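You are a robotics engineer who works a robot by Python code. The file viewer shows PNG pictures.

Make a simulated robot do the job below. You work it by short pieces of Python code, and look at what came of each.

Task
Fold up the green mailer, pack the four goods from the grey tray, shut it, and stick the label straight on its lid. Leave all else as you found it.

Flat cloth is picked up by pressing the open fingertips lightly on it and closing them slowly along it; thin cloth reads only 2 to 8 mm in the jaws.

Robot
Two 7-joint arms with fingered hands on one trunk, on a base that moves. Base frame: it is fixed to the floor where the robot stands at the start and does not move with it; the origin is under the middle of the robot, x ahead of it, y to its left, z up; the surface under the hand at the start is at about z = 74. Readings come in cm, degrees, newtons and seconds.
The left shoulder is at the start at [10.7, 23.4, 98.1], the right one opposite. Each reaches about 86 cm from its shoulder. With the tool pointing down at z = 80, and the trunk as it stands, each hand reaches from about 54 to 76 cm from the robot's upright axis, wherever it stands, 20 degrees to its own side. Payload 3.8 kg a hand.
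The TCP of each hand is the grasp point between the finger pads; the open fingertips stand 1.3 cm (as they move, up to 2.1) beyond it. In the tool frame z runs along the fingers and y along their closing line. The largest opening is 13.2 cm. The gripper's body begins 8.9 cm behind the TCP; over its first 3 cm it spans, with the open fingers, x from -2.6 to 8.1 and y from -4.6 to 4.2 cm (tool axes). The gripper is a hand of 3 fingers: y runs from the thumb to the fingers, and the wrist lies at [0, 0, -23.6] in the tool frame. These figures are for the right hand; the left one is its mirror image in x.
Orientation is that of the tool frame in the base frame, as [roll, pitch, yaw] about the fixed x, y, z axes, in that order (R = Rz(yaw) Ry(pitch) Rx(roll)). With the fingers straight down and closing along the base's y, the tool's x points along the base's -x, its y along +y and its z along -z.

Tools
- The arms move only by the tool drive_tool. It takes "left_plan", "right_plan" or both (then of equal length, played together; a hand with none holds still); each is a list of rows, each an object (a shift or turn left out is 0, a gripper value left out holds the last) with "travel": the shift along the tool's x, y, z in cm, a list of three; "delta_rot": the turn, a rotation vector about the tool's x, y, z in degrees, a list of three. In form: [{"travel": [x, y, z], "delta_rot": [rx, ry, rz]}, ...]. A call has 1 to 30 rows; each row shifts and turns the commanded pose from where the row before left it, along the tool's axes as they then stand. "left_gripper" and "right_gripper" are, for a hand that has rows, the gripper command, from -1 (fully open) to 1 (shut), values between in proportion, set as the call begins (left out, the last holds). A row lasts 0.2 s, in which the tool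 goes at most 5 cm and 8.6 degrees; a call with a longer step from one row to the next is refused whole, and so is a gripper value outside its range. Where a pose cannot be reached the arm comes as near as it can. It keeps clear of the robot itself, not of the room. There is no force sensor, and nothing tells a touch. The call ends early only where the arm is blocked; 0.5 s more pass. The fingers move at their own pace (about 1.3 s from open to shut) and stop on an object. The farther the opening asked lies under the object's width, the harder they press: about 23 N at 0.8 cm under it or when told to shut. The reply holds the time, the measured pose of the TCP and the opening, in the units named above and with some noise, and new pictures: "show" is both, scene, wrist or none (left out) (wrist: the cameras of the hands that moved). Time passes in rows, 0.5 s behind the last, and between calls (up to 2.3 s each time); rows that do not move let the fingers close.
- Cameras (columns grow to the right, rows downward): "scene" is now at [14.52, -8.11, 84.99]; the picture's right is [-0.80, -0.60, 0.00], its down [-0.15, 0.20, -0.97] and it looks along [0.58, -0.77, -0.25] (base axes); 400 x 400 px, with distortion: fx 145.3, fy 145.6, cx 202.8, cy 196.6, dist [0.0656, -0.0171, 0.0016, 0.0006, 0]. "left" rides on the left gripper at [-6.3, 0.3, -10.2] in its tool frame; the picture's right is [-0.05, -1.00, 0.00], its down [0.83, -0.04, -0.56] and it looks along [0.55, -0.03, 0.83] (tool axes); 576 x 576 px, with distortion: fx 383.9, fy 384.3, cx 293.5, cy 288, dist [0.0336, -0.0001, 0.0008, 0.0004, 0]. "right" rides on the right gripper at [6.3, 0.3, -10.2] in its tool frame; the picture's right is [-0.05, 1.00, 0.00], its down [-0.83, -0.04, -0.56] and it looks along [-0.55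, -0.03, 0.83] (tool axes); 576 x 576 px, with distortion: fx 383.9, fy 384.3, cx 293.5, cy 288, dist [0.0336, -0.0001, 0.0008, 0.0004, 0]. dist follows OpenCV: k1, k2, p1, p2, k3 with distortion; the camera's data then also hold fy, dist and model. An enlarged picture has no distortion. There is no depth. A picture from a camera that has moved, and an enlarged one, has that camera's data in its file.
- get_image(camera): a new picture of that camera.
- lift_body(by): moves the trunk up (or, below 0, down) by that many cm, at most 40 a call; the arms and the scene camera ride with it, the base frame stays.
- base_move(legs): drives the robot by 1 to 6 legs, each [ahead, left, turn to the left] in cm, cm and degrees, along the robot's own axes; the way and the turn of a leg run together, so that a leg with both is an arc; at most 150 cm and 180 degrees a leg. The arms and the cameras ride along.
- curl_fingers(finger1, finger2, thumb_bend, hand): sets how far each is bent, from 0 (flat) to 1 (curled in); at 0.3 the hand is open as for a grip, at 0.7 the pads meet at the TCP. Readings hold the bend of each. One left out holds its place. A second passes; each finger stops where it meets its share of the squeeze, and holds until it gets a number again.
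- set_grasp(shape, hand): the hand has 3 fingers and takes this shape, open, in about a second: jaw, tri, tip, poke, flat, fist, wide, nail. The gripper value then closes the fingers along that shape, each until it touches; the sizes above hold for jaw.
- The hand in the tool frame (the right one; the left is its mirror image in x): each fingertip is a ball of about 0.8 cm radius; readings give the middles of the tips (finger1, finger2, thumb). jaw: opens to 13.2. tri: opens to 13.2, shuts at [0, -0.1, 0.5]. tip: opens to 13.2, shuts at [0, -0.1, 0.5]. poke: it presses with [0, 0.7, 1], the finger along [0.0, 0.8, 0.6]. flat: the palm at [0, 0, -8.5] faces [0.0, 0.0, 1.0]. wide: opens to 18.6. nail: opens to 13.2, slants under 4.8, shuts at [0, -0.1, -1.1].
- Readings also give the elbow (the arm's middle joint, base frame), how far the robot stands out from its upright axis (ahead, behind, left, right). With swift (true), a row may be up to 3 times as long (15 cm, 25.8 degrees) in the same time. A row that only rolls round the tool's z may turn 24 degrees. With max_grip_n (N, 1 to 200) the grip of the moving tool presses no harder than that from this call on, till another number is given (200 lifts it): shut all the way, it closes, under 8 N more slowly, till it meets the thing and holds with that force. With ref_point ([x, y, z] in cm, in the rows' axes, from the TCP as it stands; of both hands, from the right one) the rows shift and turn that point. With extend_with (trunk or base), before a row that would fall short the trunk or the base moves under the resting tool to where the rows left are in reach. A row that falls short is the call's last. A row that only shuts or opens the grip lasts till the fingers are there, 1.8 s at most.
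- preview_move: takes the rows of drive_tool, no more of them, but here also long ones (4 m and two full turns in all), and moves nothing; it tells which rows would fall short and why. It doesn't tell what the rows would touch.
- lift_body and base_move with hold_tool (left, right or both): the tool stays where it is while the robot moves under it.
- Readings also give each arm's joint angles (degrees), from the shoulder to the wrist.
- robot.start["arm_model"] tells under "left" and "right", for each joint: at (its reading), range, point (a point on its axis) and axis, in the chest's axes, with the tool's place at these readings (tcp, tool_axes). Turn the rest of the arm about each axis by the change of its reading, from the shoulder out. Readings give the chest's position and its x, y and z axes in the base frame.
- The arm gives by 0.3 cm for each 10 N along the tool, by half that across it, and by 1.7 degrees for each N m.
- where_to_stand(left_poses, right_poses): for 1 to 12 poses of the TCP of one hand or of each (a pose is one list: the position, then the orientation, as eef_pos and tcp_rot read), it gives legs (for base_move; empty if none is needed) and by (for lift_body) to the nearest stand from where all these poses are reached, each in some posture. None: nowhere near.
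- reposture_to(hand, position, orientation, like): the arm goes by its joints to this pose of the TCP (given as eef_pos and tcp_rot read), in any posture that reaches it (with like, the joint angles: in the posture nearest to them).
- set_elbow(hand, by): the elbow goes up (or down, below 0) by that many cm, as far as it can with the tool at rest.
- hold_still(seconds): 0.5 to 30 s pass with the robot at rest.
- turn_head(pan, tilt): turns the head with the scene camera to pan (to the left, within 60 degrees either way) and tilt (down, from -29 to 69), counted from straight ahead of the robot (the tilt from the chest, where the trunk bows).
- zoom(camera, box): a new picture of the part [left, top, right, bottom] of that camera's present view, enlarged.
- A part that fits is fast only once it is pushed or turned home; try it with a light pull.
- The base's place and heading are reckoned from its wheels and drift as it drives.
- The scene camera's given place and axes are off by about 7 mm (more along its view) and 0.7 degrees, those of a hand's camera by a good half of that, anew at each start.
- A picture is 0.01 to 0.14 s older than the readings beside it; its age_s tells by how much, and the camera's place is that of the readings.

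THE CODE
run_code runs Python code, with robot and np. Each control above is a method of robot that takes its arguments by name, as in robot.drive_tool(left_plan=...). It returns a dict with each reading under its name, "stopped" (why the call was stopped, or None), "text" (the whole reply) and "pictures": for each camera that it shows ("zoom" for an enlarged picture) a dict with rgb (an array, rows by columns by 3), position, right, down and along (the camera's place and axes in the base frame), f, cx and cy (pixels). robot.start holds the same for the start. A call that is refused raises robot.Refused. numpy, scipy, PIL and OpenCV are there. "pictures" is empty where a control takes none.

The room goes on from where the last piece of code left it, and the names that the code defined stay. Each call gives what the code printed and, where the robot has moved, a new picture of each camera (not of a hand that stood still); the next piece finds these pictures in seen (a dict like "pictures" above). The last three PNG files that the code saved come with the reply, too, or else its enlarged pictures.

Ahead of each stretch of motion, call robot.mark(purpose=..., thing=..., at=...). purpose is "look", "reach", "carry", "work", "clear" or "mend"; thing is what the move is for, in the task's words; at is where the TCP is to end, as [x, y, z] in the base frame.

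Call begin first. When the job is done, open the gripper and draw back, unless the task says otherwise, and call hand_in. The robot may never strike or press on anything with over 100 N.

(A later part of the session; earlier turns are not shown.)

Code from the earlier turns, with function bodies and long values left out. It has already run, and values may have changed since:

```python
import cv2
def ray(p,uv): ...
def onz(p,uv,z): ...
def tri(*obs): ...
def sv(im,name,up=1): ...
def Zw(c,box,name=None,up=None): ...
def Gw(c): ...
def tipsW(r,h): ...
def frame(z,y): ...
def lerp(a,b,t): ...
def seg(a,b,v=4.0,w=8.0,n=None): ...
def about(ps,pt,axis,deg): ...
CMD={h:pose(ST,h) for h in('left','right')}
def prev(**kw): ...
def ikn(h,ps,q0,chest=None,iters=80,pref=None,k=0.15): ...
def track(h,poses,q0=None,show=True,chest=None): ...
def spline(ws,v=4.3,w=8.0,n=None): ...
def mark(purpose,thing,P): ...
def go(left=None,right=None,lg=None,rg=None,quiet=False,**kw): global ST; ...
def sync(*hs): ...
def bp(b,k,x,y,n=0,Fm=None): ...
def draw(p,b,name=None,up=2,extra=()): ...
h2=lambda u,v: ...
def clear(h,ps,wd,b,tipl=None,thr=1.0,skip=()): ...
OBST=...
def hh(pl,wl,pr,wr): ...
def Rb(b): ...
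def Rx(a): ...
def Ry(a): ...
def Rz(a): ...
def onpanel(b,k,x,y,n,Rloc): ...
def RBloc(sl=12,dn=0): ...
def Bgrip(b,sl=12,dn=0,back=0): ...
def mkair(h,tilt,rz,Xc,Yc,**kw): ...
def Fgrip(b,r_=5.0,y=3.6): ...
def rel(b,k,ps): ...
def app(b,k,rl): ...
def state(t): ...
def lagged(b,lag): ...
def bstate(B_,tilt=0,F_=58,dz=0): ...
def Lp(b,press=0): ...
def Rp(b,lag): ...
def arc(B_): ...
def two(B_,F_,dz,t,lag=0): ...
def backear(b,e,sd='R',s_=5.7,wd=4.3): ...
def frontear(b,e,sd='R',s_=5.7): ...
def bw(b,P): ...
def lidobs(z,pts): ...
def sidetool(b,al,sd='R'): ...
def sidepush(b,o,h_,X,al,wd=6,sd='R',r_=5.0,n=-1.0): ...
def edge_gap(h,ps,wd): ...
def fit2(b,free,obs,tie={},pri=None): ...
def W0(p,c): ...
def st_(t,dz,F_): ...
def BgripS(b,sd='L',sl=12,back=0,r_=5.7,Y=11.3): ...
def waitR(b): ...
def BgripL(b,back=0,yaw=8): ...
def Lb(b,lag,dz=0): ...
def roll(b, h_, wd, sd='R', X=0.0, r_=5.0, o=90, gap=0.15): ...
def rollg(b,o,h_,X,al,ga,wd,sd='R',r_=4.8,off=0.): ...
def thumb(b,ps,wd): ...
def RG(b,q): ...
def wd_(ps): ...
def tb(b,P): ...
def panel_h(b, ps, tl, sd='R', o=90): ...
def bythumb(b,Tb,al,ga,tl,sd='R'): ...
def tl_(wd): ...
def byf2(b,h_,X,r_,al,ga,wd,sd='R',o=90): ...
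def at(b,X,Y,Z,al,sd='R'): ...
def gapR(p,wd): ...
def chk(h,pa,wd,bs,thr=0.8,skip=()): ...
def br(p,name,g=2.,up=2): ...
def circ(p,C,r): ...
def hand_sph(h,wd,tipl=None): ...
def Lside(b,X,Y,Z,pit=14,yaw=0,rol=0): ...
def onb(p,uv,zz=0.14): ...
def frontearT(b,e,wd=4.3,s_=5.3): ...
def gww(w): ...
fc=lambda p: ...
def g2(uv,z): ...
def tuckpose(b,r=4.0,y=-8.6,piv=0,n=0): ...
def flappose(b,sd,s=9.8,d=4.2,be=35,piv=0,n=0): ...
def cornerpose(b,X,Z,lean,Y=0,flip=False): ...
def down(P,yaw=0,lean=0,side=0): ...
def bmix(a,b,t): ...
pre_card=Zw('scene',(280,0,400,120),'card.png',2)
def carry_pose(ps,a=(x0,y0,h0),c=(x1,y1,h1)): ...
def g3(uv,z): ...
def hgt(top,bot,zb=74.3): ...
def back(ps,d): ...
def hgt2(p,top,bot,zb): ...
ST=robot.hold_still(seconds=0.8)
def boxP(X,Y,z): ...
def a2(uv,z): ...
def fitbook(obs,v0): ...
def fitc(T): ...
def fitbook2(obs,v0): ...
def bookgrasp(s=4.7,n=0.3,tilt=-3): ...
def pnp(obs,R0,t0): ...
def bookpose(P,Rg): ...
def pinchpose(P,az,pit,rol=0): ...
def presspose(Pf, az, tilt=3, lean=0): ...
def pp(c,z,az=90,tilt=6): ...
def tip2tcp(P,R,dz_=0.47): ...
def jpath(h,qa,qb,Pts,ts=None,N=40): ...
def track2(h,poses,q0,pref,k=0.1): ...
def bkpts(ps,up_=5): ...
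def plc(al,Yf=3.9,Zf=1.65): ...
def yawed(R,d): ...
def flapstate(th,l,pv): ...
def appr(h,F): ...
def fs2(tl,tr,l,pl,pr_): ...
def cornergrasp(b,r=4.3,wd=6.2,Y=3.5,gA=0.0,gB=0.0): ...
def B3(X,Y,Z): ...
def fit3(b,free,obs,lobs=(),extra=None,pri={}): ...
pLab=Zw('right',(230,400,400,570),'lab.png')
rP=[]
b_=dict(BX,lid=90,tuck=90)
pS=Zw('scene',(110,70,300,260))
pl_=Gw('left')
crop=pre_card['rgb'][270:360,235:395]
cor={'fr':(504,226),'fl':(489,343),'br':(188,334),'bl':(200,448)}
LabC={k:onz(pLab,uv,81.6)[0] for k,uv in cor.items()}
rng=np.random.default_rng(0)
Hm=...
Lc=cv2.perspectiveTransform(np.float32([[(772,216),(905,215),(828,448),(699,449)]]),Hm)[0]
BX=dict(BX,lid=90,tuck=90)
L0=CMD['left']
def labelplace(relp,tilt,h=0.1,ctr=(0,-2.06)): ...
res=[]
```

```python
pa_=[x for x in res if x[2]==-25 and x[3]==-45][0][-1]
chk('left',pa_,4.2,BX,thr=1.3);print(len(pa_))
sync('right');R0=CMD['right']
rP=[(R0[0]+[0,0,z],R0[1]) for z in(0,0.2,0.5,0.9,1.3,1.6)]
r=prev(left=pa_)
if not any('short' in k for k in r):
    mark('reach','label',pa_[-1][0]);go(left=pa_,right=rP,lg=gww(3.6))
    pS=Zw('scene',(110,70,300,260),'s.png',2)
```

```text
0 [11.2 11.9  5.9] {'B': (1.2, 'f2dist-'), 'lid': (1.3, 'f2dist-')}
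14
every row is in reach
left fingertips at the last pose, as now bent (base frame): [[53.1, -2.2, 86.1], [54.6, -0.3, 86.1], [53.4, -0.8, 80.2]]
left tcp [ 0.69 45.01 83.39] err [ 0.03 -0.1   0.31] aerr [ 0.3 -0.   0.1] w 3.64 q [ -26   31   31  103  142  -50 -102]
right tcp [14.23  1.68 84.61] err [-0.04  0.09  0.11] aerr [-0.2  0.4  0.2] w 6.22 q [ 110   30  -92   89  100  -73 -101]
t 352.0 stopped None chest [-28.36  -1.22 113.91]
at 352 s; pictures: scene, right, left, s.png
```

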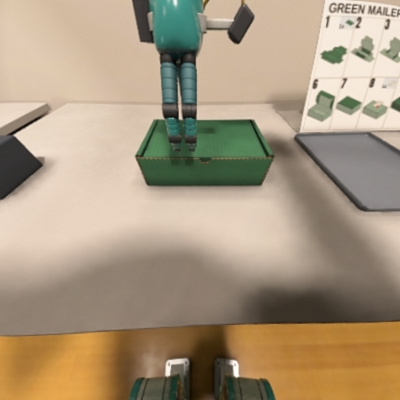

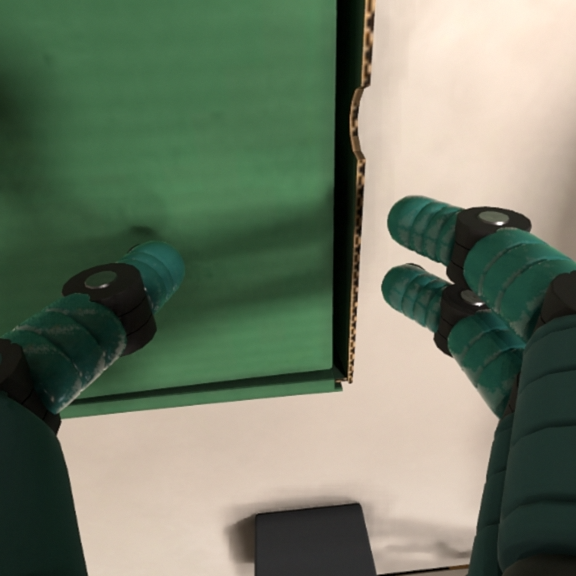

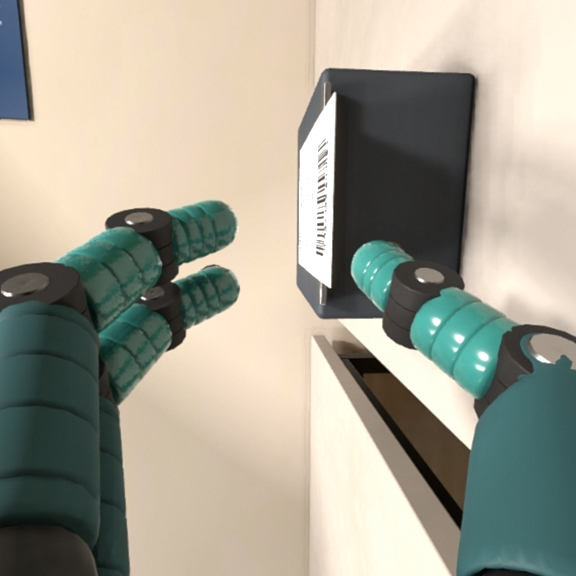

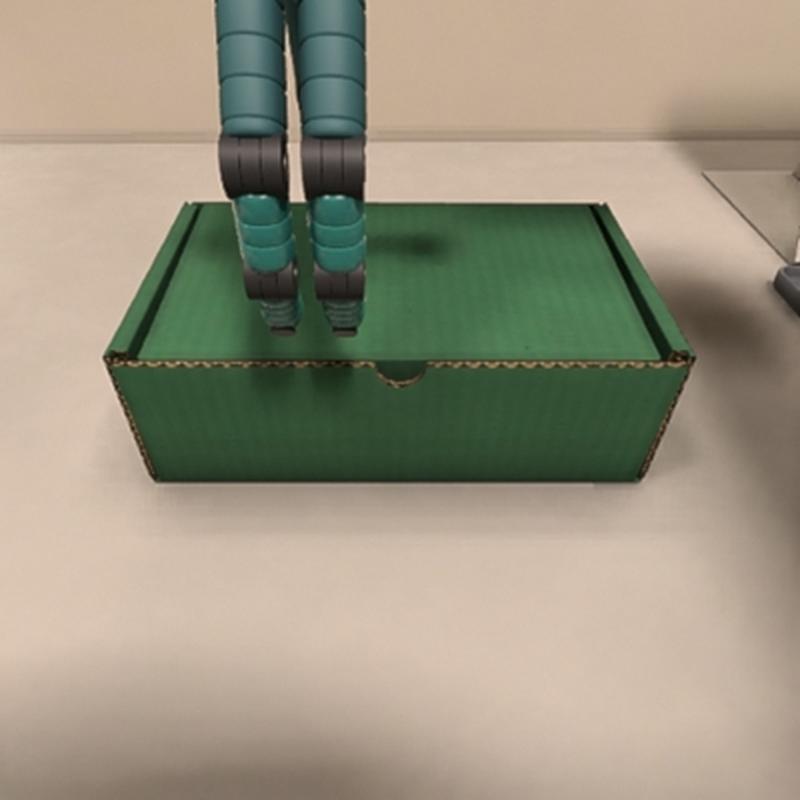

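```python
pLz=Zw('left',(200,70,440,310),'lz.png')
```

```text
at 352 s; pictures: lz.png
```

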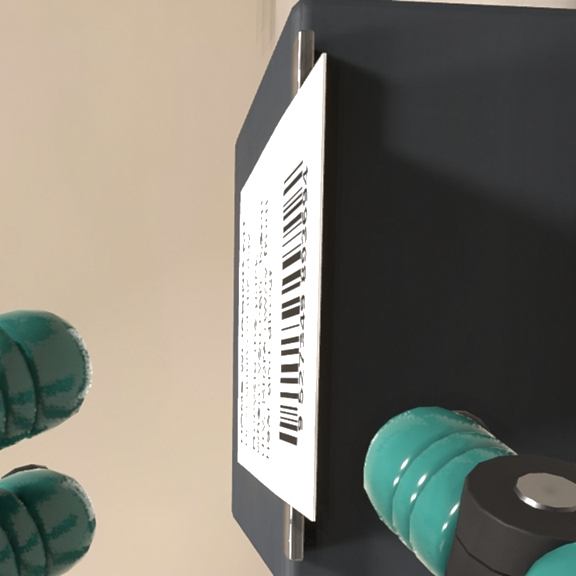

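```python
corL={'fr':(324,53),'fl':(314,520),'br':(241,192),'bl':(238,462)}
LT={}
for k in corL:
    LT[k],e=tri((pLz,corL[k]),(pLab,cor[k]));print(k,LT[k],e)
print([np.linalg.norm(LT[a]-LT[b]) for a,b in(('fr','fl'),('br','bl'),('fr','br'),('fl','bl'))])
print('bar',tri((pLz,(307,32)),(pLab,(439,222))))
obL=[(pLz,corL[k],v) for k,v in(('fr',(-5.78,-3.87,0)),('fl',(-5.78,3.87,0)),('br',(5.78,-3.87,0)),('bl',(5.78,3.87,0)))]
RLb,tLb=pnp(obL,np.eye(3),np.array([9.9,42.8,81.6]));print(tLb,[RLb@np.array(o[2])+tLb for o in obL])
```

```text
fr [ 4.13 38.64 81.56] [0.2 0.2]
fl [ 4.22 46.18 81.59] [0.25 0.25]
br [15.62 38.55 81.6 ] [0.18 0.18]
bl [15.68 46.17 81.63] [0.2 0.2]
[np.float64(7.535655149969), np.float64(7.619722749121209), np.float64(11.497044490633165), np.float64(11.465213544376217)]
bar (array([ 6.57, 37.45, 81.37]), array([0.16, 0.16]))
[ 0.05 -0.47 -0.    0.39 -0.55 -0.24] 0.005767088710282309
[10.29 42.25 81.36] [array([ 4.51, 38.38, 81.31]), array([ 4.51, 46.12, 81.31]), array([16.07, 38.38, 81.4 ]), array([16.07, 46.12, 81.41])]
at 352 s; pictures: none, as the robot has not moved
```

```python
sync('left')
PN=tip2tcp([5.45,42.28,81.52],pinchpose([0,0,0],-25,4)[1])
lP=spline([CMD['left'],back(PN,2.6),PN],n=5)
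mark('reach','label',PN[0]);go(left=lP);print(tipsW(ST,'left'))
pLz2=Zw('left',(170,40,470,340),'lz.png')
```

```text
left tcp [ 4.88 42.32 81.48] err [-0.14 -0.16 -0.07] aerr [-0.1  0.2  0. ] w 3.64 q [ -20   30   26  102  138  -46 -101]
t 353.6 stopped None chest [-28.37  -1.22 113.91]
[[ 5.02 40.9  84.05]
 [ 5.99 43.08 84.07]
 [ 5.05 42.26 78.7 ]]
at 354 s; pictures: scene, left, lz.png
```

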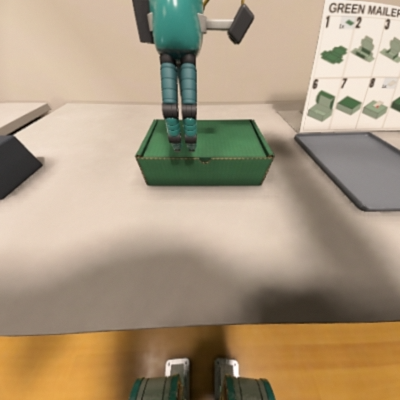

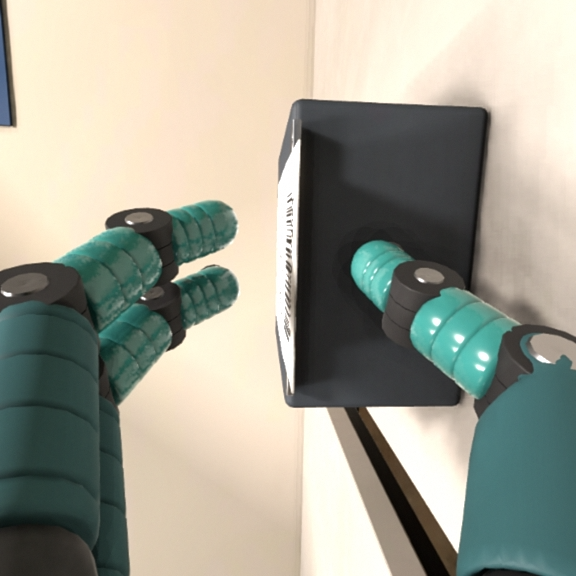

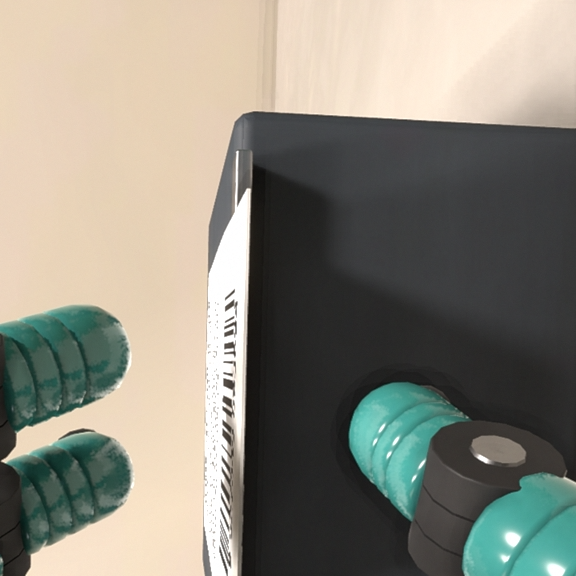

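```python
print(tri((pLz,corL['fr']),(pLz2,(249,188))),tri((pLz,(307,32)),(pLz2,(245,151))))
go(left=[PN],lg=1);print(tipsW(ST,'left'))
pLz3=Zw('left',(170,100,490,420),'lz.png')
```

```text
(array([ 3.27, 38.8 , 81.54]), array([0.01, 0.01])) (array([ 5.48, 37.74, 81.42]), array([0.01, 0.01]))
left tcp [ 4.74 42.37 81.4 ] err [-0.28 -0.1  -0.15] aerr [-0.1  0.2  0. ] w 0.0 q [ -20   30   26  102  138  -46 -101]
t 355.5 stopped None chest [-28.37  -1.22 113.91]
[[ 4.87 41.   82.28]
 [ 5.82 43.19 82.15]
 [ 5.07 42.21 80.71]]
at 355 s; pictures: scene, left, lz.png
```

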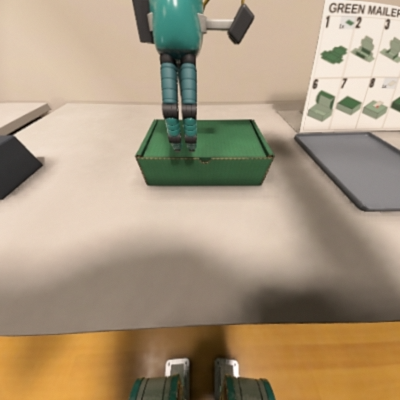

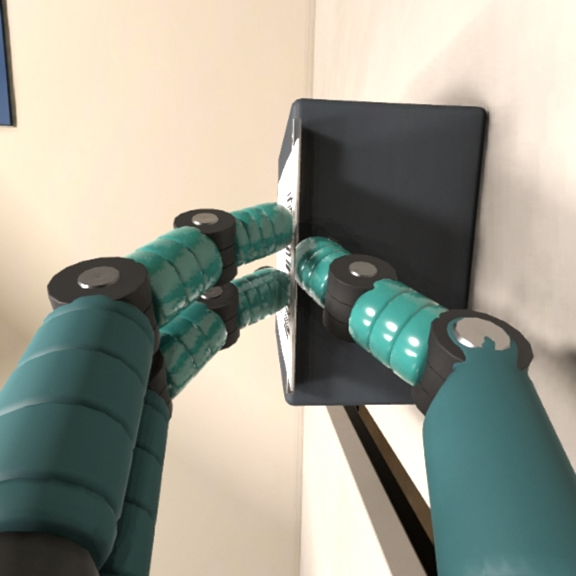

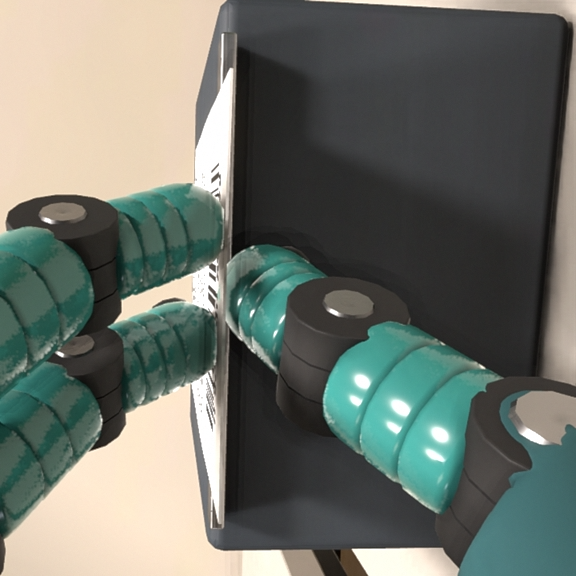

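```python
sync('left');L0=CMD['left']
lP=[(L0[0]+np.array(d),L0[1]) for d in[(-0.4,0,0.2),(-1.1,0,0.6),(-2.0,0,1.4),(-2.7,-0.3,2.7),(-3,-1.2,4.5)]]
mark('carry','label',lP[-1][0]);go(left=lP)
pRz=Zw('right',(200,440,400,576),'rz.png');pLz4=Zw('left',(140,60,500,420),'lz.png')
```

```text
left tcp [ 1.89 41.17 85.9 ] err [ 0.14 -0.    0.  ] aerr [-0.1 -0.4  0.1] w 0.0 q [-28  31  29 113 140 -43 -99]
t 357.3 stopped None chest [-28.37  -1.22 113.92]
at 357 s; pictures: scene, left, rz.png, lz.png
```

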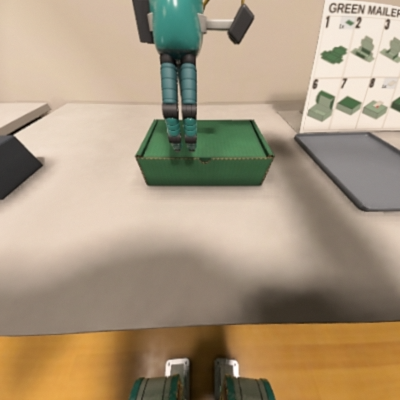

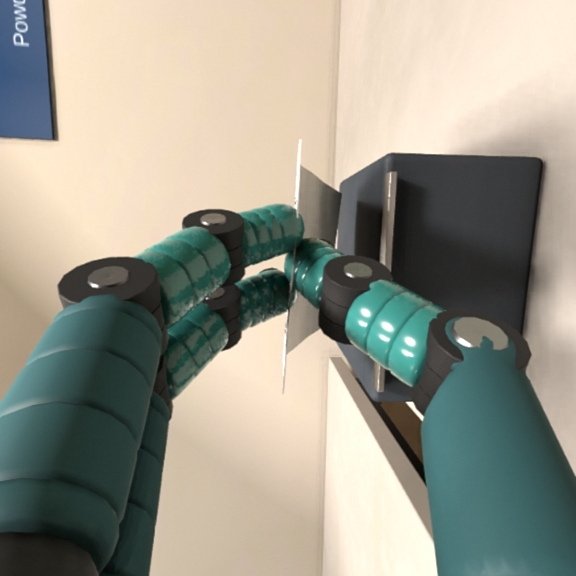

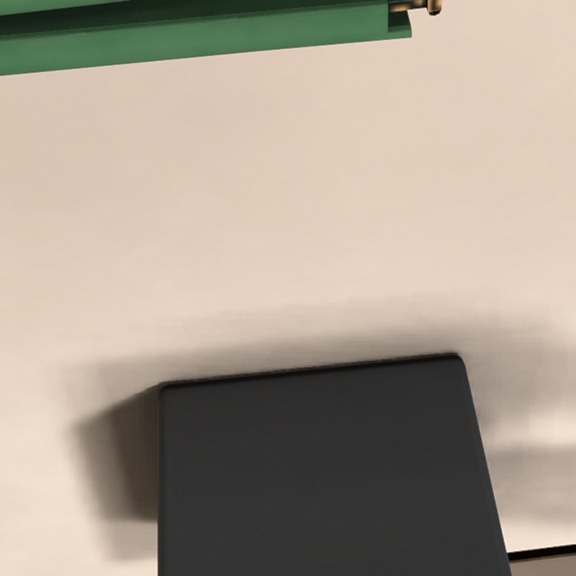

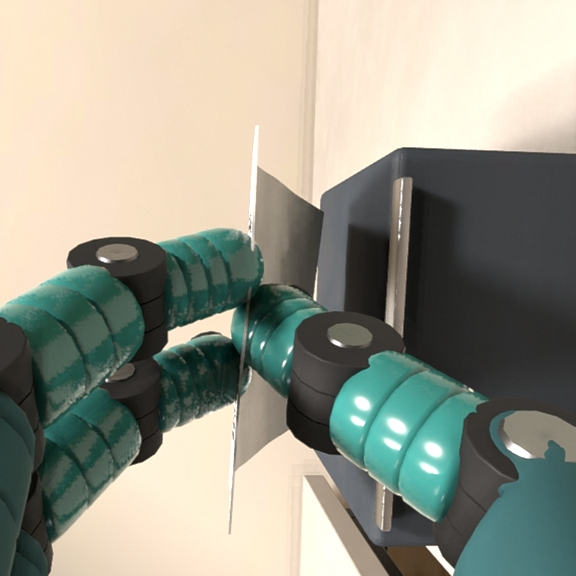

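```python
sync()
Lp0=np.array([5.07,42.2,81.5]);Rrel=CMD['left'][1];Prel=np.array([4.74,42.37,81.4])-Lp0
def labelhand(X,Y,h,p,yaw=0):
    Rl=Rb(BX)@Rz(yaw)@Ry(p);c=bp(BX,'base',X,Y,7.4+h);return (c+Rl@Prel,Rl@Rrel)
def rpress(X,Y,h,tilt=10,wd=6.2):
    R=Rb(BX)@frame([np.sin(np.radians(tilt)),0,-np.cos(np.radians(tilt))],[-np.cos(np.radians(tilt)),0,-np.sin(np.radians(tilt))])
    return (bp(BX,'base',X,Y,7.4+h)-R@np.array([0,wd/2+0.82,0.53]),R)
LH=labelhand(-2.8,-2.06,7.2,12);RH=rpress(5.0,-2.0,6.0)
L0=CMD['left']
lP=spline([L0,(L0[0]+[1.0,-3,3.0],L0[1]),(np.array([9,22,90.5]),lerp(L0,LH,0.5)[1]),(LH[0]+[-1.0,4,1.0],LH[1]),LH],3.6,8)
R0=CMD['right'];rP=spline([R0,(R0[0]+[1,-0.5,2.3],R0[1]),RH],2.6,8)
rPP=rP+[RH]*(len(lP)-len(rP))
print(len(lP),len(rP),[hh(a,0,b,6.2)[0] for a,b in zip(lP,rPP)],hh(labelhand(-2.8,-2.06,3.9,22),0,rpress(4.3,-2,1.0),6.2))
chk('left',lP,0,BX,thr=1.5);print(clear('left',labelhand(-2.8,-2.06,5.0,12),0,BX,thr=2),clear('left',labelhand(-2.8,-2.06,3.9,22),0,BX,thr=2))
r=prev(left=lP+[labelhand(-2.8,-2.06,5.0,12),labelhand(-2.8,-2.06,4.5,17),labelhand(-2.8,-2.06,3.9,22)],right=rPP+[RH]*3)
print(np.round(track('left',lP,show=False)[::2]).astype(int))
```

```text
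14 7 [34.3, 32.2, 30.1, 28.1, 26.1, 24.2, 22.4, 19.1, 15.7, 12.5, 9.4, 6.7, 4.7, 3.7] (2.2, 'f1dist', 'f2prox')
13 [-3.1 -1.9 14.6] {'head': (0.9, 'wrist')}
{'F': (1.3, 'thprox+'), 'lid': (1.2, 'thprox-'), 'tuck': (1.3, 'thprox-'), 'head': (0.9, 'wrist')} {'F': (1.1, 'thprox+'), 'lid': (1.1, 'thprox-'), 'tuck': (1.2, 'thprox-')}
every row is in reach
left fingertips at the last pose, as now bent (base frame): [[56.2, -53.1, 85.8], [57.6, -51.2, 85.5], [56.4, -52.0, 84.6]]
right fingertips at the last pose, as now bent (base frame): [[63.9, -55.2, 87.5], [64.5, -52.9, 87.5], [71.8, -56.0, 88.9]]
[[-24  22  35 120 124 -46 -83]
 [-25  25  26 132 109 -34 -69]
 [-22  32  12 139  75 -20 -37]
 [-11  18   5 143  48 -36 -22]
 [ -4   5  -4 143  30 -46 -19]
 [  2   1 -16 139  11 -48  -9]
 [ 11   0 -27 132  -7 -50   7]]
at 357 s; pictures: scene
```

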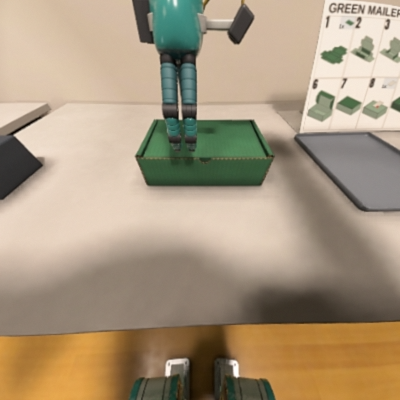

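```python
RH=rpress(5.2,-2.0,6.3,tilt=8)
lP=spline([L0,(L0[0]+[1.8,-2.5,3.0],L0[1]),(np.array([12.5,24,90.3]),lerp(L0,LH,0.5)[1]),(LH[0]+[-0.5,5,0.6],LH[1]),LH],3.6,8)
rP=spline([R0,(R0[0]+[1,-0.5,2.3],R0[1]),RH],2.6,8);rPP=rP+[RH]*(len(lP)-len(rP))
r=prev(left=lP,right=rPP)
if not any('short' in k for k in r):
    mark('carry','label',LH[0]);go(left=lP,right=rPP)
    pS=Zw('scene',(110,50,300,240),'s.png',2)
```

```text
every row is in reach
left fingertips at the last pose, as now bent (base frame): [[56.1, -53.1, 89.0], [57.6, -51.2, 88.9], [56.5, -52.0, 87.9]]
right fingertips at the last pose, as now bent (base frame): [[64.1, -55.3, 87.8], [64.7, -53.0, 87.7], [72.0, -56.1, 89.0]]
left tcp [16.81 -3.88 88.51] err [ 0.04 -0.22 -0.21] aerr [0.3 0.3 0.2] w 0.0 q [  41   30  -56  128  155   65 -116]
right tcp [29.06 -3.85 88.94] err [ 0.14 -0.14  0.02] aerr [-0.2 -0.   0. ] w 6.22 q [ 112   33  -92   71   96  -73 -120]
t 360.6 stopped None chest [-28.34  -1.2  113.85]
at 361 s; pictures: scene, right, left, s.png
```

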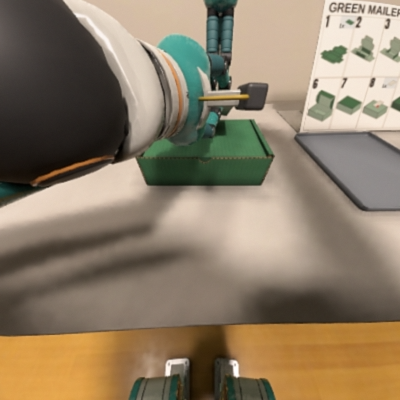

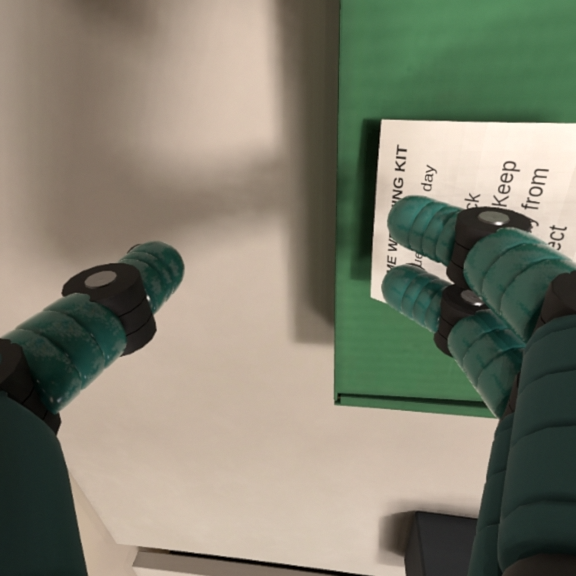

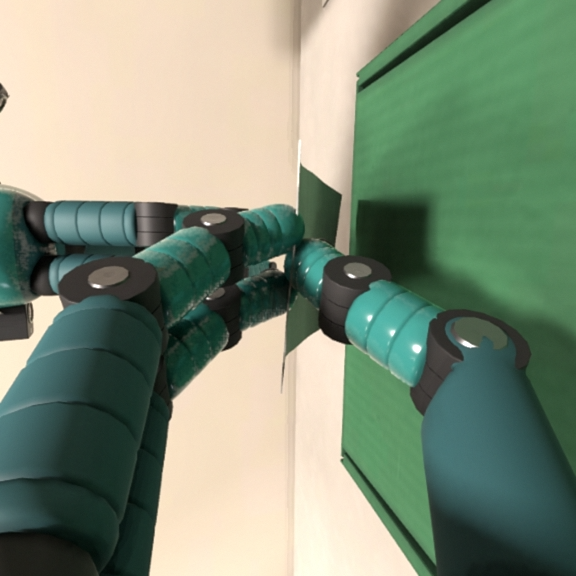

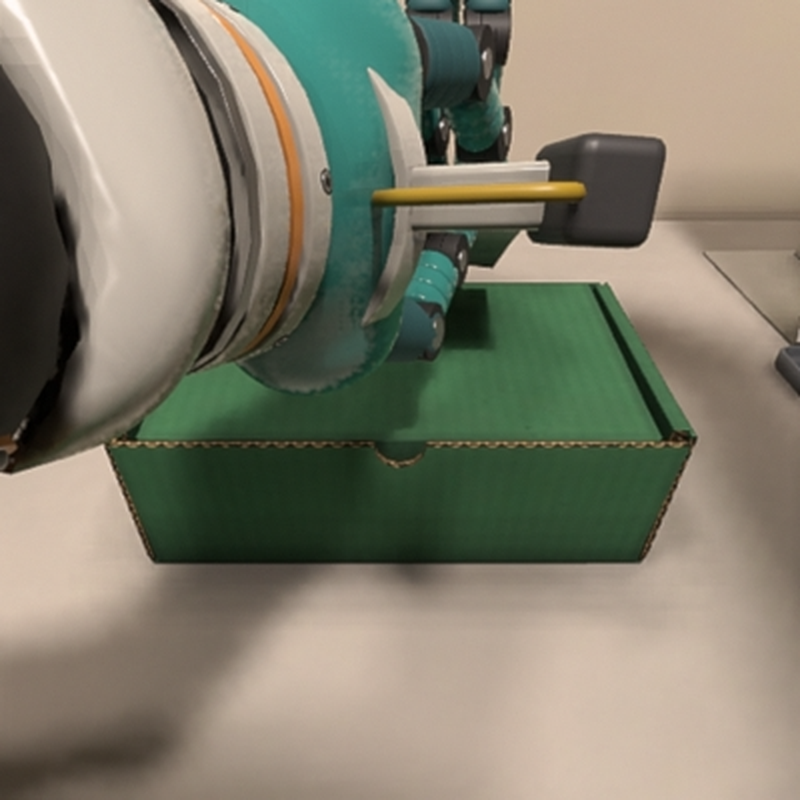

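```python
pR=Gw('right');pl_=Gw('left')
pRa=Zw('right',(320,80,420,180),'za.png');pRb=Zw('right',(310,280,450,420),'zb.png');pLa=Zw('left',(270,50,430,210),'zc.png')
```

```text
at 361 s; pictures: za.png, zb.png, zc.png
```

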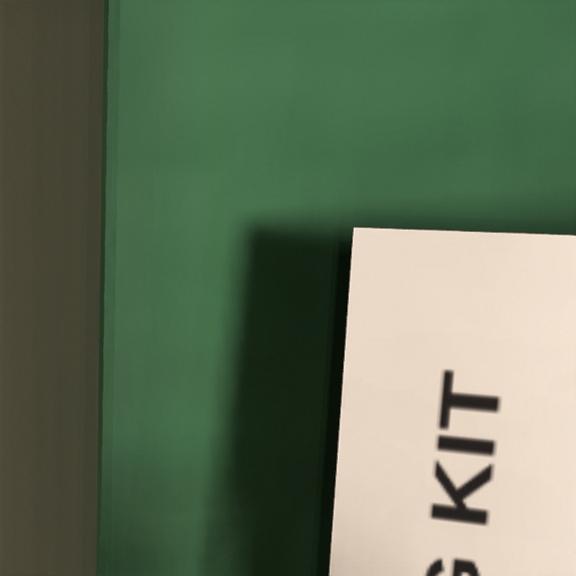

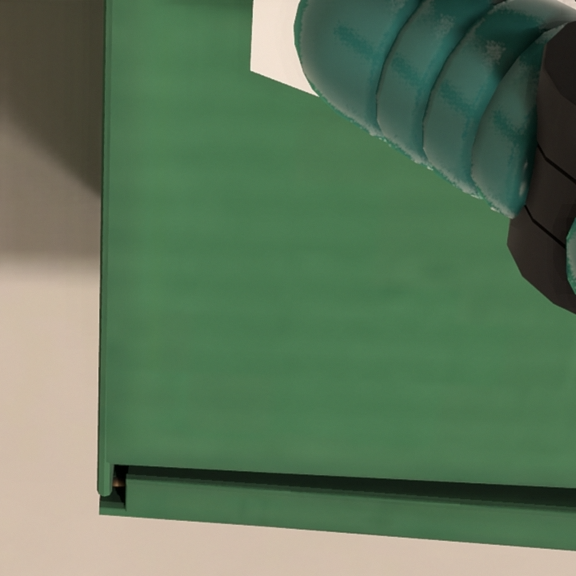

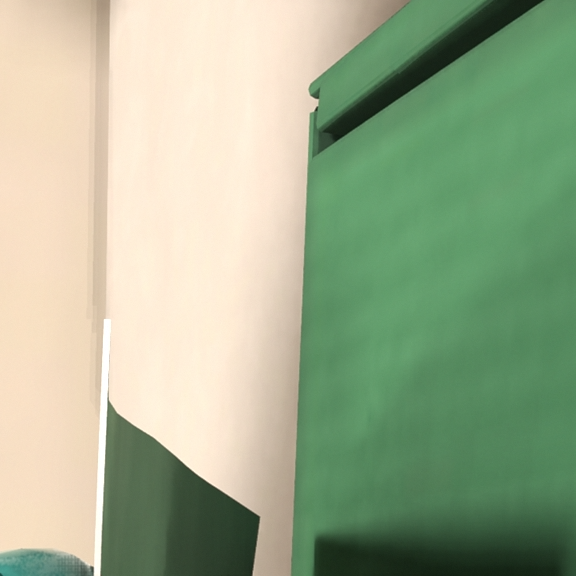

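```python
fr,e=tri((pRa,(354,227)),(pLa,(260,517)));print('far right R+L',fr,e)
fr2,e=tri((pRa,(354,227)),(pS,h2(492,266)));print('far right R+S',fr2,e)
for z in(82.8,83.3,83.8):
    a=onz(pRa,(354,227),z)[0];c=onz(pRb,(250,70),z)[0];print(z,a,c,np.linalg.norm(a-c),np.degrees(np.arctan2(a[0]-c[0],c[1]-a[1])))
be=[onz(pRa,(106,2),81.55)[0],onz(pRa,(98,574),81.55)[0],onz(pRb,(104,2),81.55)[0],onz(pRb,(97,488),81.55)[0]];print('back edge',np.round(be,2),np.degrees(np.arctan2(be[0][0]-be[3][0],be[3][1]-be[0][1])))
le=[onz(pRb,(115,463),81.55)[0],onz(pRb,(574,488),81.4)[0],onz(pRb,(99,514),81.7)[0],onz(pRb,(574,551),81.7)[0]];print('left edges',np.round(le,2))
print('L cam back corners',onz(pLa,(313,157),81.55),onz(pLa,(309,90),81.7),onz(pl_,(341,460),81.7))
print('scene',[onz(pS,h2(*uv),z)[0] for uv,z in[((606,283),81.7),((697,437),81.7),((106,437),81.7),((640,562),74.0),((156,561),74.0)]])
n1=np.cross(ray(pRa,(354,227))[0],ray(pR,(574,123))[0]);print('right edge plane normal',n1/np.linalg.norm(n1))
print(tipsW(ST,'left'),tipsW(ST,'right'))
```

```text
far right R+L [26.08 -6.88 82.91] [0.01 0.01]
far right R+S [26.1  -6.93 83.18] [0.01 0.01]
82.8 [26.07 -6.85 82.8 ] [25.91  1.32 82.8 ] 8.170574322962484 1.117290388524721
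83.3 [26.11 -6.94 83.3 ] [25.95  0.97 83.3 ] 7.914149466534053 1.1172903885247565
83.8 [26.14 -7.04 83.8 ] [25.99  0.62 83.8 ] 7.657724610105619 1.1172903885247414
back edge [[27.77 -8.08 81.55]
 [27.74 -4.12 81.55]
 [27.72  1.23 81.55]
 [27.66 10.48 81.55]] 0.310839799976968
left edges [[27.39  9.86 81.55]
 [20.43  9.81 81.4 ]
 [27.62 10.92 81.7 ]
 [20.3  10.9  81.7 ]]
L cam back corners [[ 27.59 -12.81  81.55]] [[ 27.53 -13.8   81.7 ]] [[27.36 10.61 81.7 ]]
scene [array([ 27.68, -13.96,  81.7 ]), array([ 11.77, -14.15,  81.7 ]), array([11.69, 10.46, 81.7 ]), array([ 12.24, -14.2 ,  74.  ]), array([12.28, 10.67, 74.  ])]
right edge plane normal [0.05 0.98 0.18]
[[16.92 -5.16 88.98]
 [17.91 -3.05 89.04]
 [16.99 -3.97 87.95]] [[25.29 -5.13 87.89]
 [25.3  -2.66 87.98]
 [33.2  -3.83 89.12]]
at 361 s; pictures: none, as the robot has not moved
```

```python
BX=dict(BX,x=19.85,y=-1.55,rz=0.3)
sync('left');L0=CMD['left'];Pp=tipsW(ST,'left');Pp=(Pp[2]*2+Pp[0]+Pp[1])/4
ax=Ry(12)@np.array([1,0,0.])
L1=about(about(L0,Pp,ax,-4.0),Pp,[0,0,1],-1.4);L1=(L1[0]+[-0.4,0.2,-1.25],L1[1])
lP=seg(L0,L1,n=3);r=prev(left=lP)
if not any('short' in k for k in r):
    go(left=lP)
    pR=Gw('right');pRa=Zw('right',(320,70,420,170),'za.png');pRb=Zw('right',(340,240,420,320),'zb.png');pLa=Zw('left',(270,50,430,210),'zc.png')
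```

```text
every row is in reach
left fingertips at the last pose, as now bent (base frame): [[55.8, -52.8, 87.8], [57.2, -50.9, 87.6], [56.2, -51.8, 86.6]]
left tcp [16.38 -3.57 87.27] err [-0.04  0.1   0.02] aerr [-0.2 -0.  -0.4] w 0.0 q [  38   31  -56  126  152   58 -111]
t 361.7 stopped None chest [-28.35  -1.19 113.85]
at 362 s; pictures: scene, left, za.png, zb.png, zc.png
```

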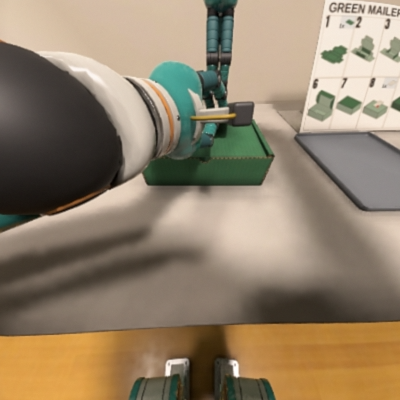

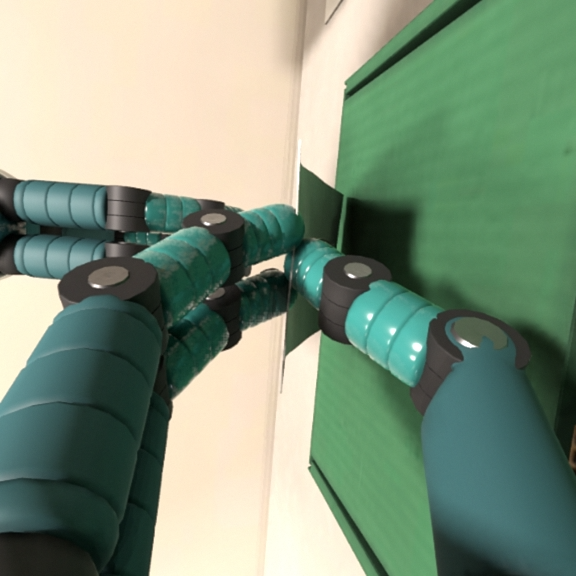

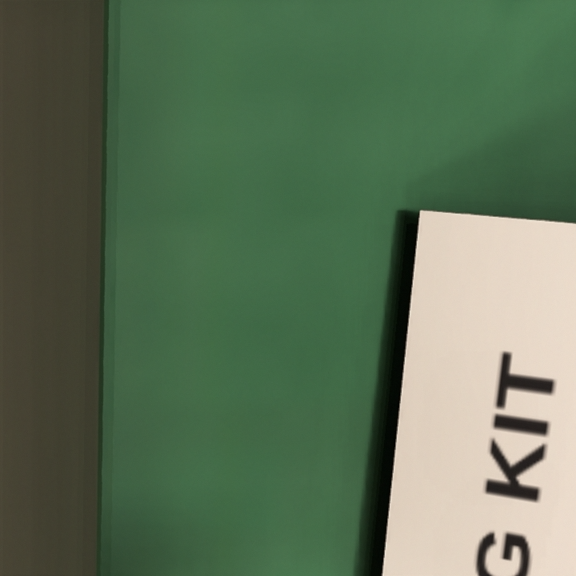

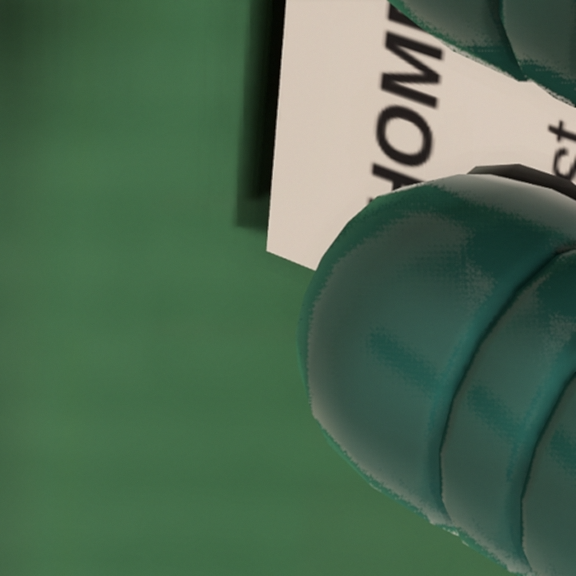

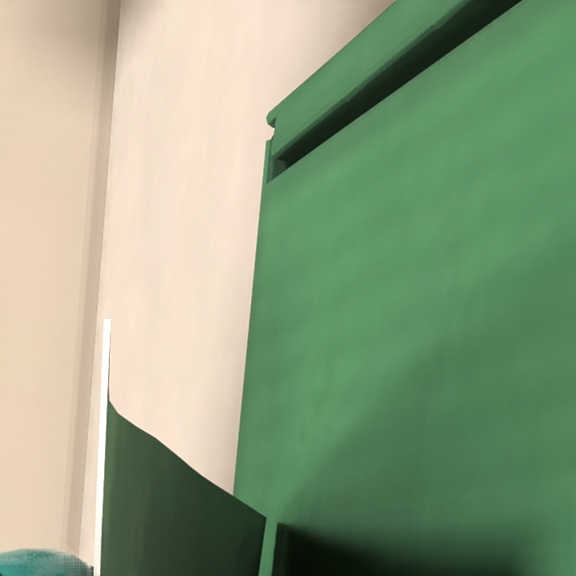

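```python
fr,e=tri((pRa,(420,210)),(pLa,(266,517)));print('far right',fr,e)
for z in(81.8,82.0,82.2,82.4):
    c=onz(pRb,(267,251),z)[0];a=onz(pRa,(420,210),fr[2])[0];print(z,a,c,round(np.linalg.norm(a-c),2),round(np.degrees(np.arctan2(a[0]-c[0],c[1]-a[1])),2))
```

```text
far right [25.58 -7.14 81.64] [0.04 0.04]
81.8 [25.59 -7.1  81.64] [25.61  0.64 81.8 ] 7.74 -0.12
82.0 [25.59 -7.1  81.64] [25.63  0.51 82.  ] 7.62 -0.26
82.2 [25.59 -7.1  81.64] [25.64  0.39 82.2 ] 7.51 -0.4
82.4 [25.59 -7.1  81.64] [25.66  0.27 82.4 ] 7.41 -0.55
at 362 s; pictures: none, as the robot has not moved
```

```python
sync();L0=CMD['left'];Pp=tipsW(ST,'left');Pp=(Pp[2]*2+Pp[0]+Pp[1])/4
La=about(L0,Pp,[0,0,1],0.3);La=(La[0]+[0,-0.25,-0.1],La[1])
def lstep(dz,dp,dx=0): p=about(La,Pp,[0,1,0],dp);return (p[0]+[dx,0,-dz],p[1])
lP=[La,lstep(0.4,0.5),lstep(0.8,3),lstep(1.15,5.5),lstep(1.45,8)]
def rtip(X,Y,z,tilt=8):
    p=rpress(0,0,0,tilt);c=p[0]+p[1]@np.array([0,3.92,0.53]);return (p[0]+np.array([X,Y,z])-c,p[1])
rP=[rtip(25.1,-3.8,87.9),rtip(24.9,-3.7,87.2),rtip(24.6,-3.6,86.2),rtip(24.4,-3.5,85.0),rtip(24.3,-3.5,84.0),rtip(24.3,-3.5,83.1),rtip(24.3,-3.5,82.6),rtip(24.3,-3.5,82.3)]
lP=lP+[lP[-1]]*3
print(clear('left',lP[-1],0,BX,thr=2),[hh(a,0,b,6.2)[0] for a,b in zip(lP,rP)])
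r=prev(left=lP,right=rP)
if not any('short' in k for k in r):
    mark('work','label',rP[-1][0]);go(left=lP,right=rP);print(tipsW(ST,'right'))
    pLa=Zw('left',(250,110,450,310),'zc.png')
```

```text
Traceback (most recent call last):
  File "code29", line 27, in clear
    C,r,n=hand_w(h,ps,wd,tipl);Fm=frames(b);out={}
          ~~~~~~^^^^^^^^^^^^^^
  File "code21", line 23, in hand_w
    C,r,n=hand_sph(h,wd,tipl);return ps[0]+C@ps[1].T,r,n
          ~~~~~~~~^^^^^^^^^^^
  File "code121", line 10, in hand_sph
    pts=finger_pts(t,sg,(sg*np.sin(a),np.cos(a)))
  File "code21", line 5, in finger_pts
    v=d-b;L=min(np.linalg.norm(v),L1+L2-1e-3);u=v/np.linalg.norm(v);a=(L1**2-L2**2+L*L)/(2*L);hh=np.sqrt(max(L1**2-a*a,0))
                                  ~~^~~
TypeError: can only concatenate tuple (not "float") to tuple
at 362 s; pictures: none, as the robot has not moved
```

```python
L1=4.85
print(clear('left',lP[-1],0,BX,thr=2),[hh(a,0,b,6.2)[0] for a,b in zip(lP,rP)])
r=prev(left=lP,right=rP)
if not any('short' in k for k in r) and min(hh(a,0,b,6.2)[0] for a,b in zip(lP,rP))>1.0:
    mark('work','label',rP[-1][0]);go(left=lP,right=rP);print(tipsW(ST,'right'))
    pLa=Zw('left',(250,110,450,310),'zc.png')
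```

```text
{'F': (1.1, 'thprox-'), 'lid': (1.2, 'thmid-'), 'tuck': (1.3, 'thprox-'), 'head': (1.7, 'wrist')} [5.2, 4.9, 4.4, 3.8, 3.3, 3.0, 2.8, 2.7]
every row is in reach
left fingertips at the last pose, as now bent (base frame): [[55.8, -53.1, 86.3], [57.2, -51.2, 85.9], [56.0, -52.0, 85.1]]
right fingertips at the last pose, as now bent (base frame): [[63.3, -54.7, 82.2], [63.9, -52.4, 82.2], [71.3, -55.5, 83.4]]
left tcp [16.3  -3.83 85.6 ] err [-0.07 -0.01 -0.17] aerr [-0.2 -0.1  0.2] w 0.0 q [  40   31  -55  126  162   63 -112]
right tcp [27.85 -3.38 83.44] err [-0.26  0.1   0.07] aerr [-0.2  0.1 -0.1] w 6.22 q [ 108   31  -94   72   92  -68 -117]
t 363.8 stopped None chest [-28.33  -1.19 113.8 ]
[[24.08 -4.66 82.39]
 [24.09 -2.19 82.49]
 [31.99 -3.37 83.61]]
at 364 s; pictures: scene, right, left, zc.png
```

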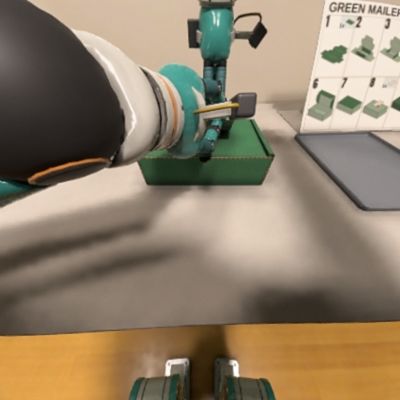

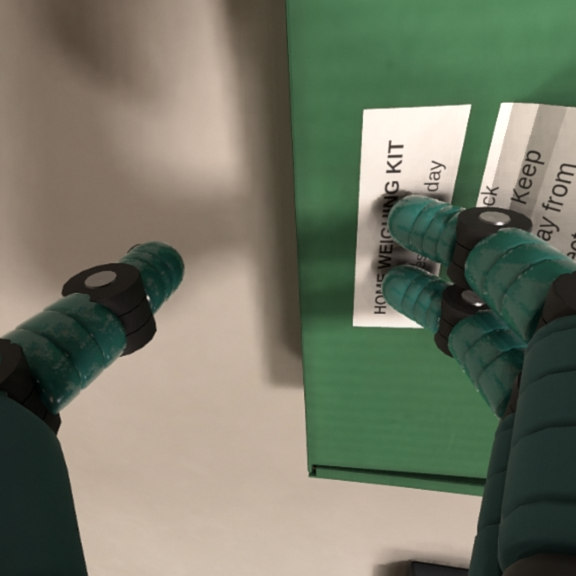

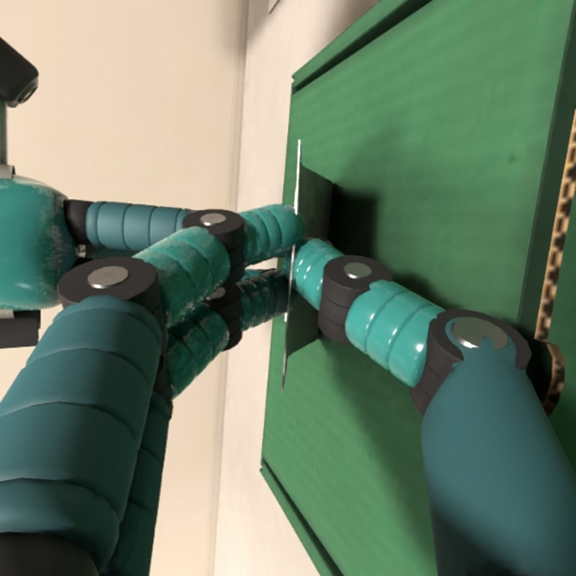

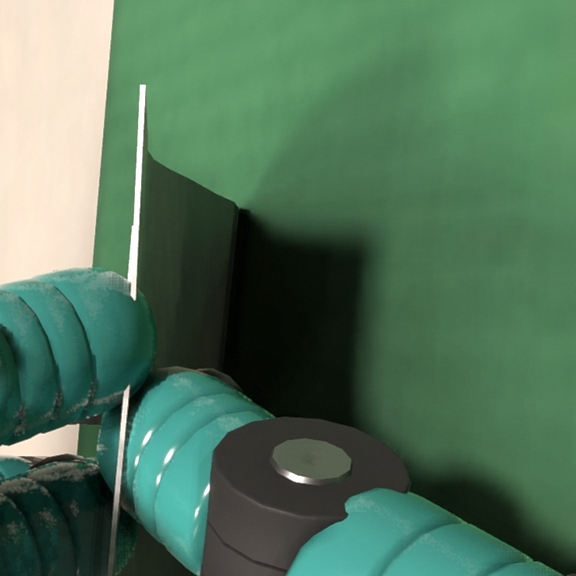

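```python
pR=Gw('right');pRa=Zw('right',(340,70,576,306),'za.png');pRb=Zw('right',(440,80,540,180),'zb.png')
print([onz(pR,uv,81.55)[0] for uv in [(363,109),(353,326),(470,104),(501,102),(440,318)]])
```

```text
[array([25.8 , -7.34, 81.55]), array([25.72,  0.44, 81.55]), array([23.01, -7.38, 81.55]), array([22.25, -7.4 , 81.55]), array([22.56, -0.16, 81.55])]
at 364 s; pictures: za.png, zb.png
```

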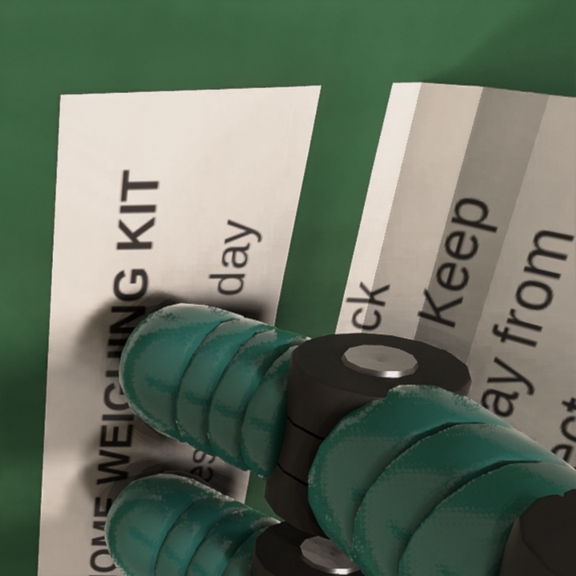

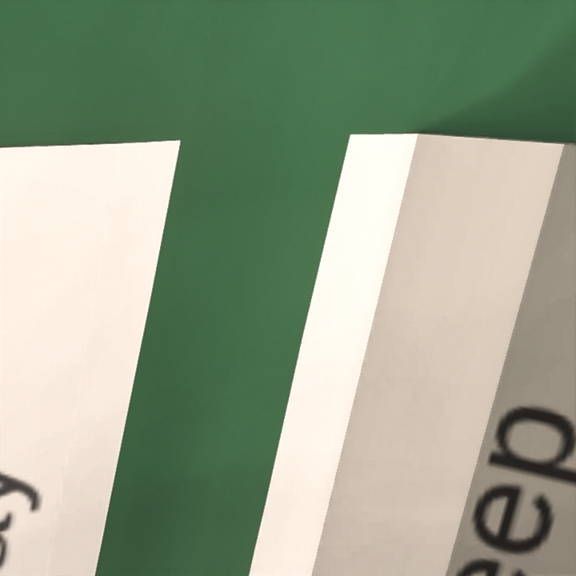

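```python
sync('left');L0=CMD['left']
def lo_(d,yw=0): return (L0[0]+np.array(d),Rz(yw)@L0[1])
lP=[L0,L0,lo_((-1.1,0.9,0.3)),lo_((-2.4,2.6,0.6)),lo_((-3.4,5.2,1.0)),lo_((-3.9,9,1.8)),lo_((-4.0,13,2.6)),lo_((-4.0,17,3.2)),lo_((-4.0,20.5,3.5))]
chk('left',lP,2.2,BX,thr=1.2)
r=prev(left=lP)
if not any('short' in k for k in r):
    mark('clear','label',lP[-1][0]);go(left=lP,lg=gww(2.2))
    pS=Zw('scene',(130,70,280,220),'s.png',2);pR=Gw('right');sv(pR['rgb'],'r.png',1)
```

```text
0 [-3.6 -2.3 11.4] {'F': (0.5, 'thprox-'), 'lid': (0.5, 'thmid-'), 'tuck': (0.7, 'thmid-')}
1 [-3.6 -2.3 11.4] {'F': (0.5, 'thprox-'), 'lid': (0.5, 'thmid-'), 'tuck': (0.7, 'thmid-')}
2 [-4.7 -1.4 11.7] {'F': (1.0, 'thmid-'), 'lid': (1.0, 'thmid-'), 'tuck': (1.2, 'thmid-'), 'head': (0.9, 'wrist')}
3 [-5.9  0.4 12. ] {'head': (1.2, 'wrist')}
left hand would fall short: row 8 (row 8: joint 4, 5 at its end (1 is at the shoulder); short by 4.3 cm and 0.0 degrees; another posture of the arm reaches the last pose; with extend_with the robot looks for a place from which the rows are in reach)
left fingertips at the last pose, as now bent (base frame): [[57.2, -32.2, 89.9], [58.6, -30.3, 89.4], [57.4, -31.2, 88.7]]
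at 364 s; pictures: scene
```

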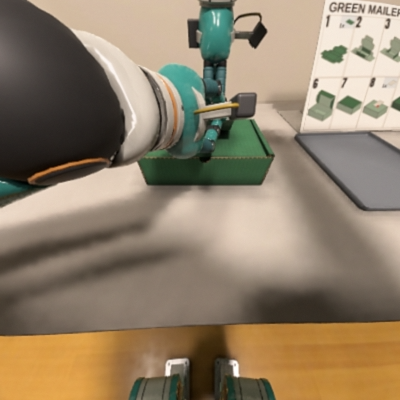

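```python
lP=[(L0[0]+[0,0,0.15],L0[1]),(L0[0]+[0,0,0.2],L0[1]),lo_((-1.1,0.9,0.4)),lo_((-2.4,2.6,0.6),-2),lo_((-3.4,5.2,1.0),-5),lo_((-3.6,9,1.4),-9),lo_((-3.0,13,1.7),-14),lo_((-2.0,17,2.0),-19),lo_((-1.0,20.5,2.0),-23)]
chk('left',lP,2.2,BX,thr=1.0)
r=prev(left=lP)
if not any('short' in k for k in r):
    mark('clear','label',lP[-1][0]);go(left=lP,lg=gww(2.2))
    pS=Zw('scene',(130,70,280,220),'s.png',2);pR=Gw('right');sv(pR['rgb'],'r.png',1)
```

```text
0 [-3.6 -2.3 11.6] {'F': (0.6, 'thprox-'), 'lid': (0.7, 'thmid-'), 'tuck': (0.8, 'thmid-')}
1 [-3.6 -2.3 11.6] {'F': (0.6, 'thprox-'), 'lid': (0.7, 'thmid-'), 'tuck': (0.9, 'thmid-')}
2 [-4.7 -1.4 11.8] {'head': (0.9, 'wrist')}
every row is in reach
left fingertips at the last pose, as now bent (base frame): [[59.6, -32.9, 88.4], [61.7, -31.6, 87.9], [60.2, -32.0, 87.2]]
left tcp [15.11 16.78 88.22] err [-0.19  0.1   0.62] aerr [0.1 0.3 0. ] w 1.92 q [ 29  85 -41 127 130   2 -52]
t 366.2 stopped None chest [-28.38  -1.2  113.83]
at 366 s; pictures: scene, left, s.png, r.png
```

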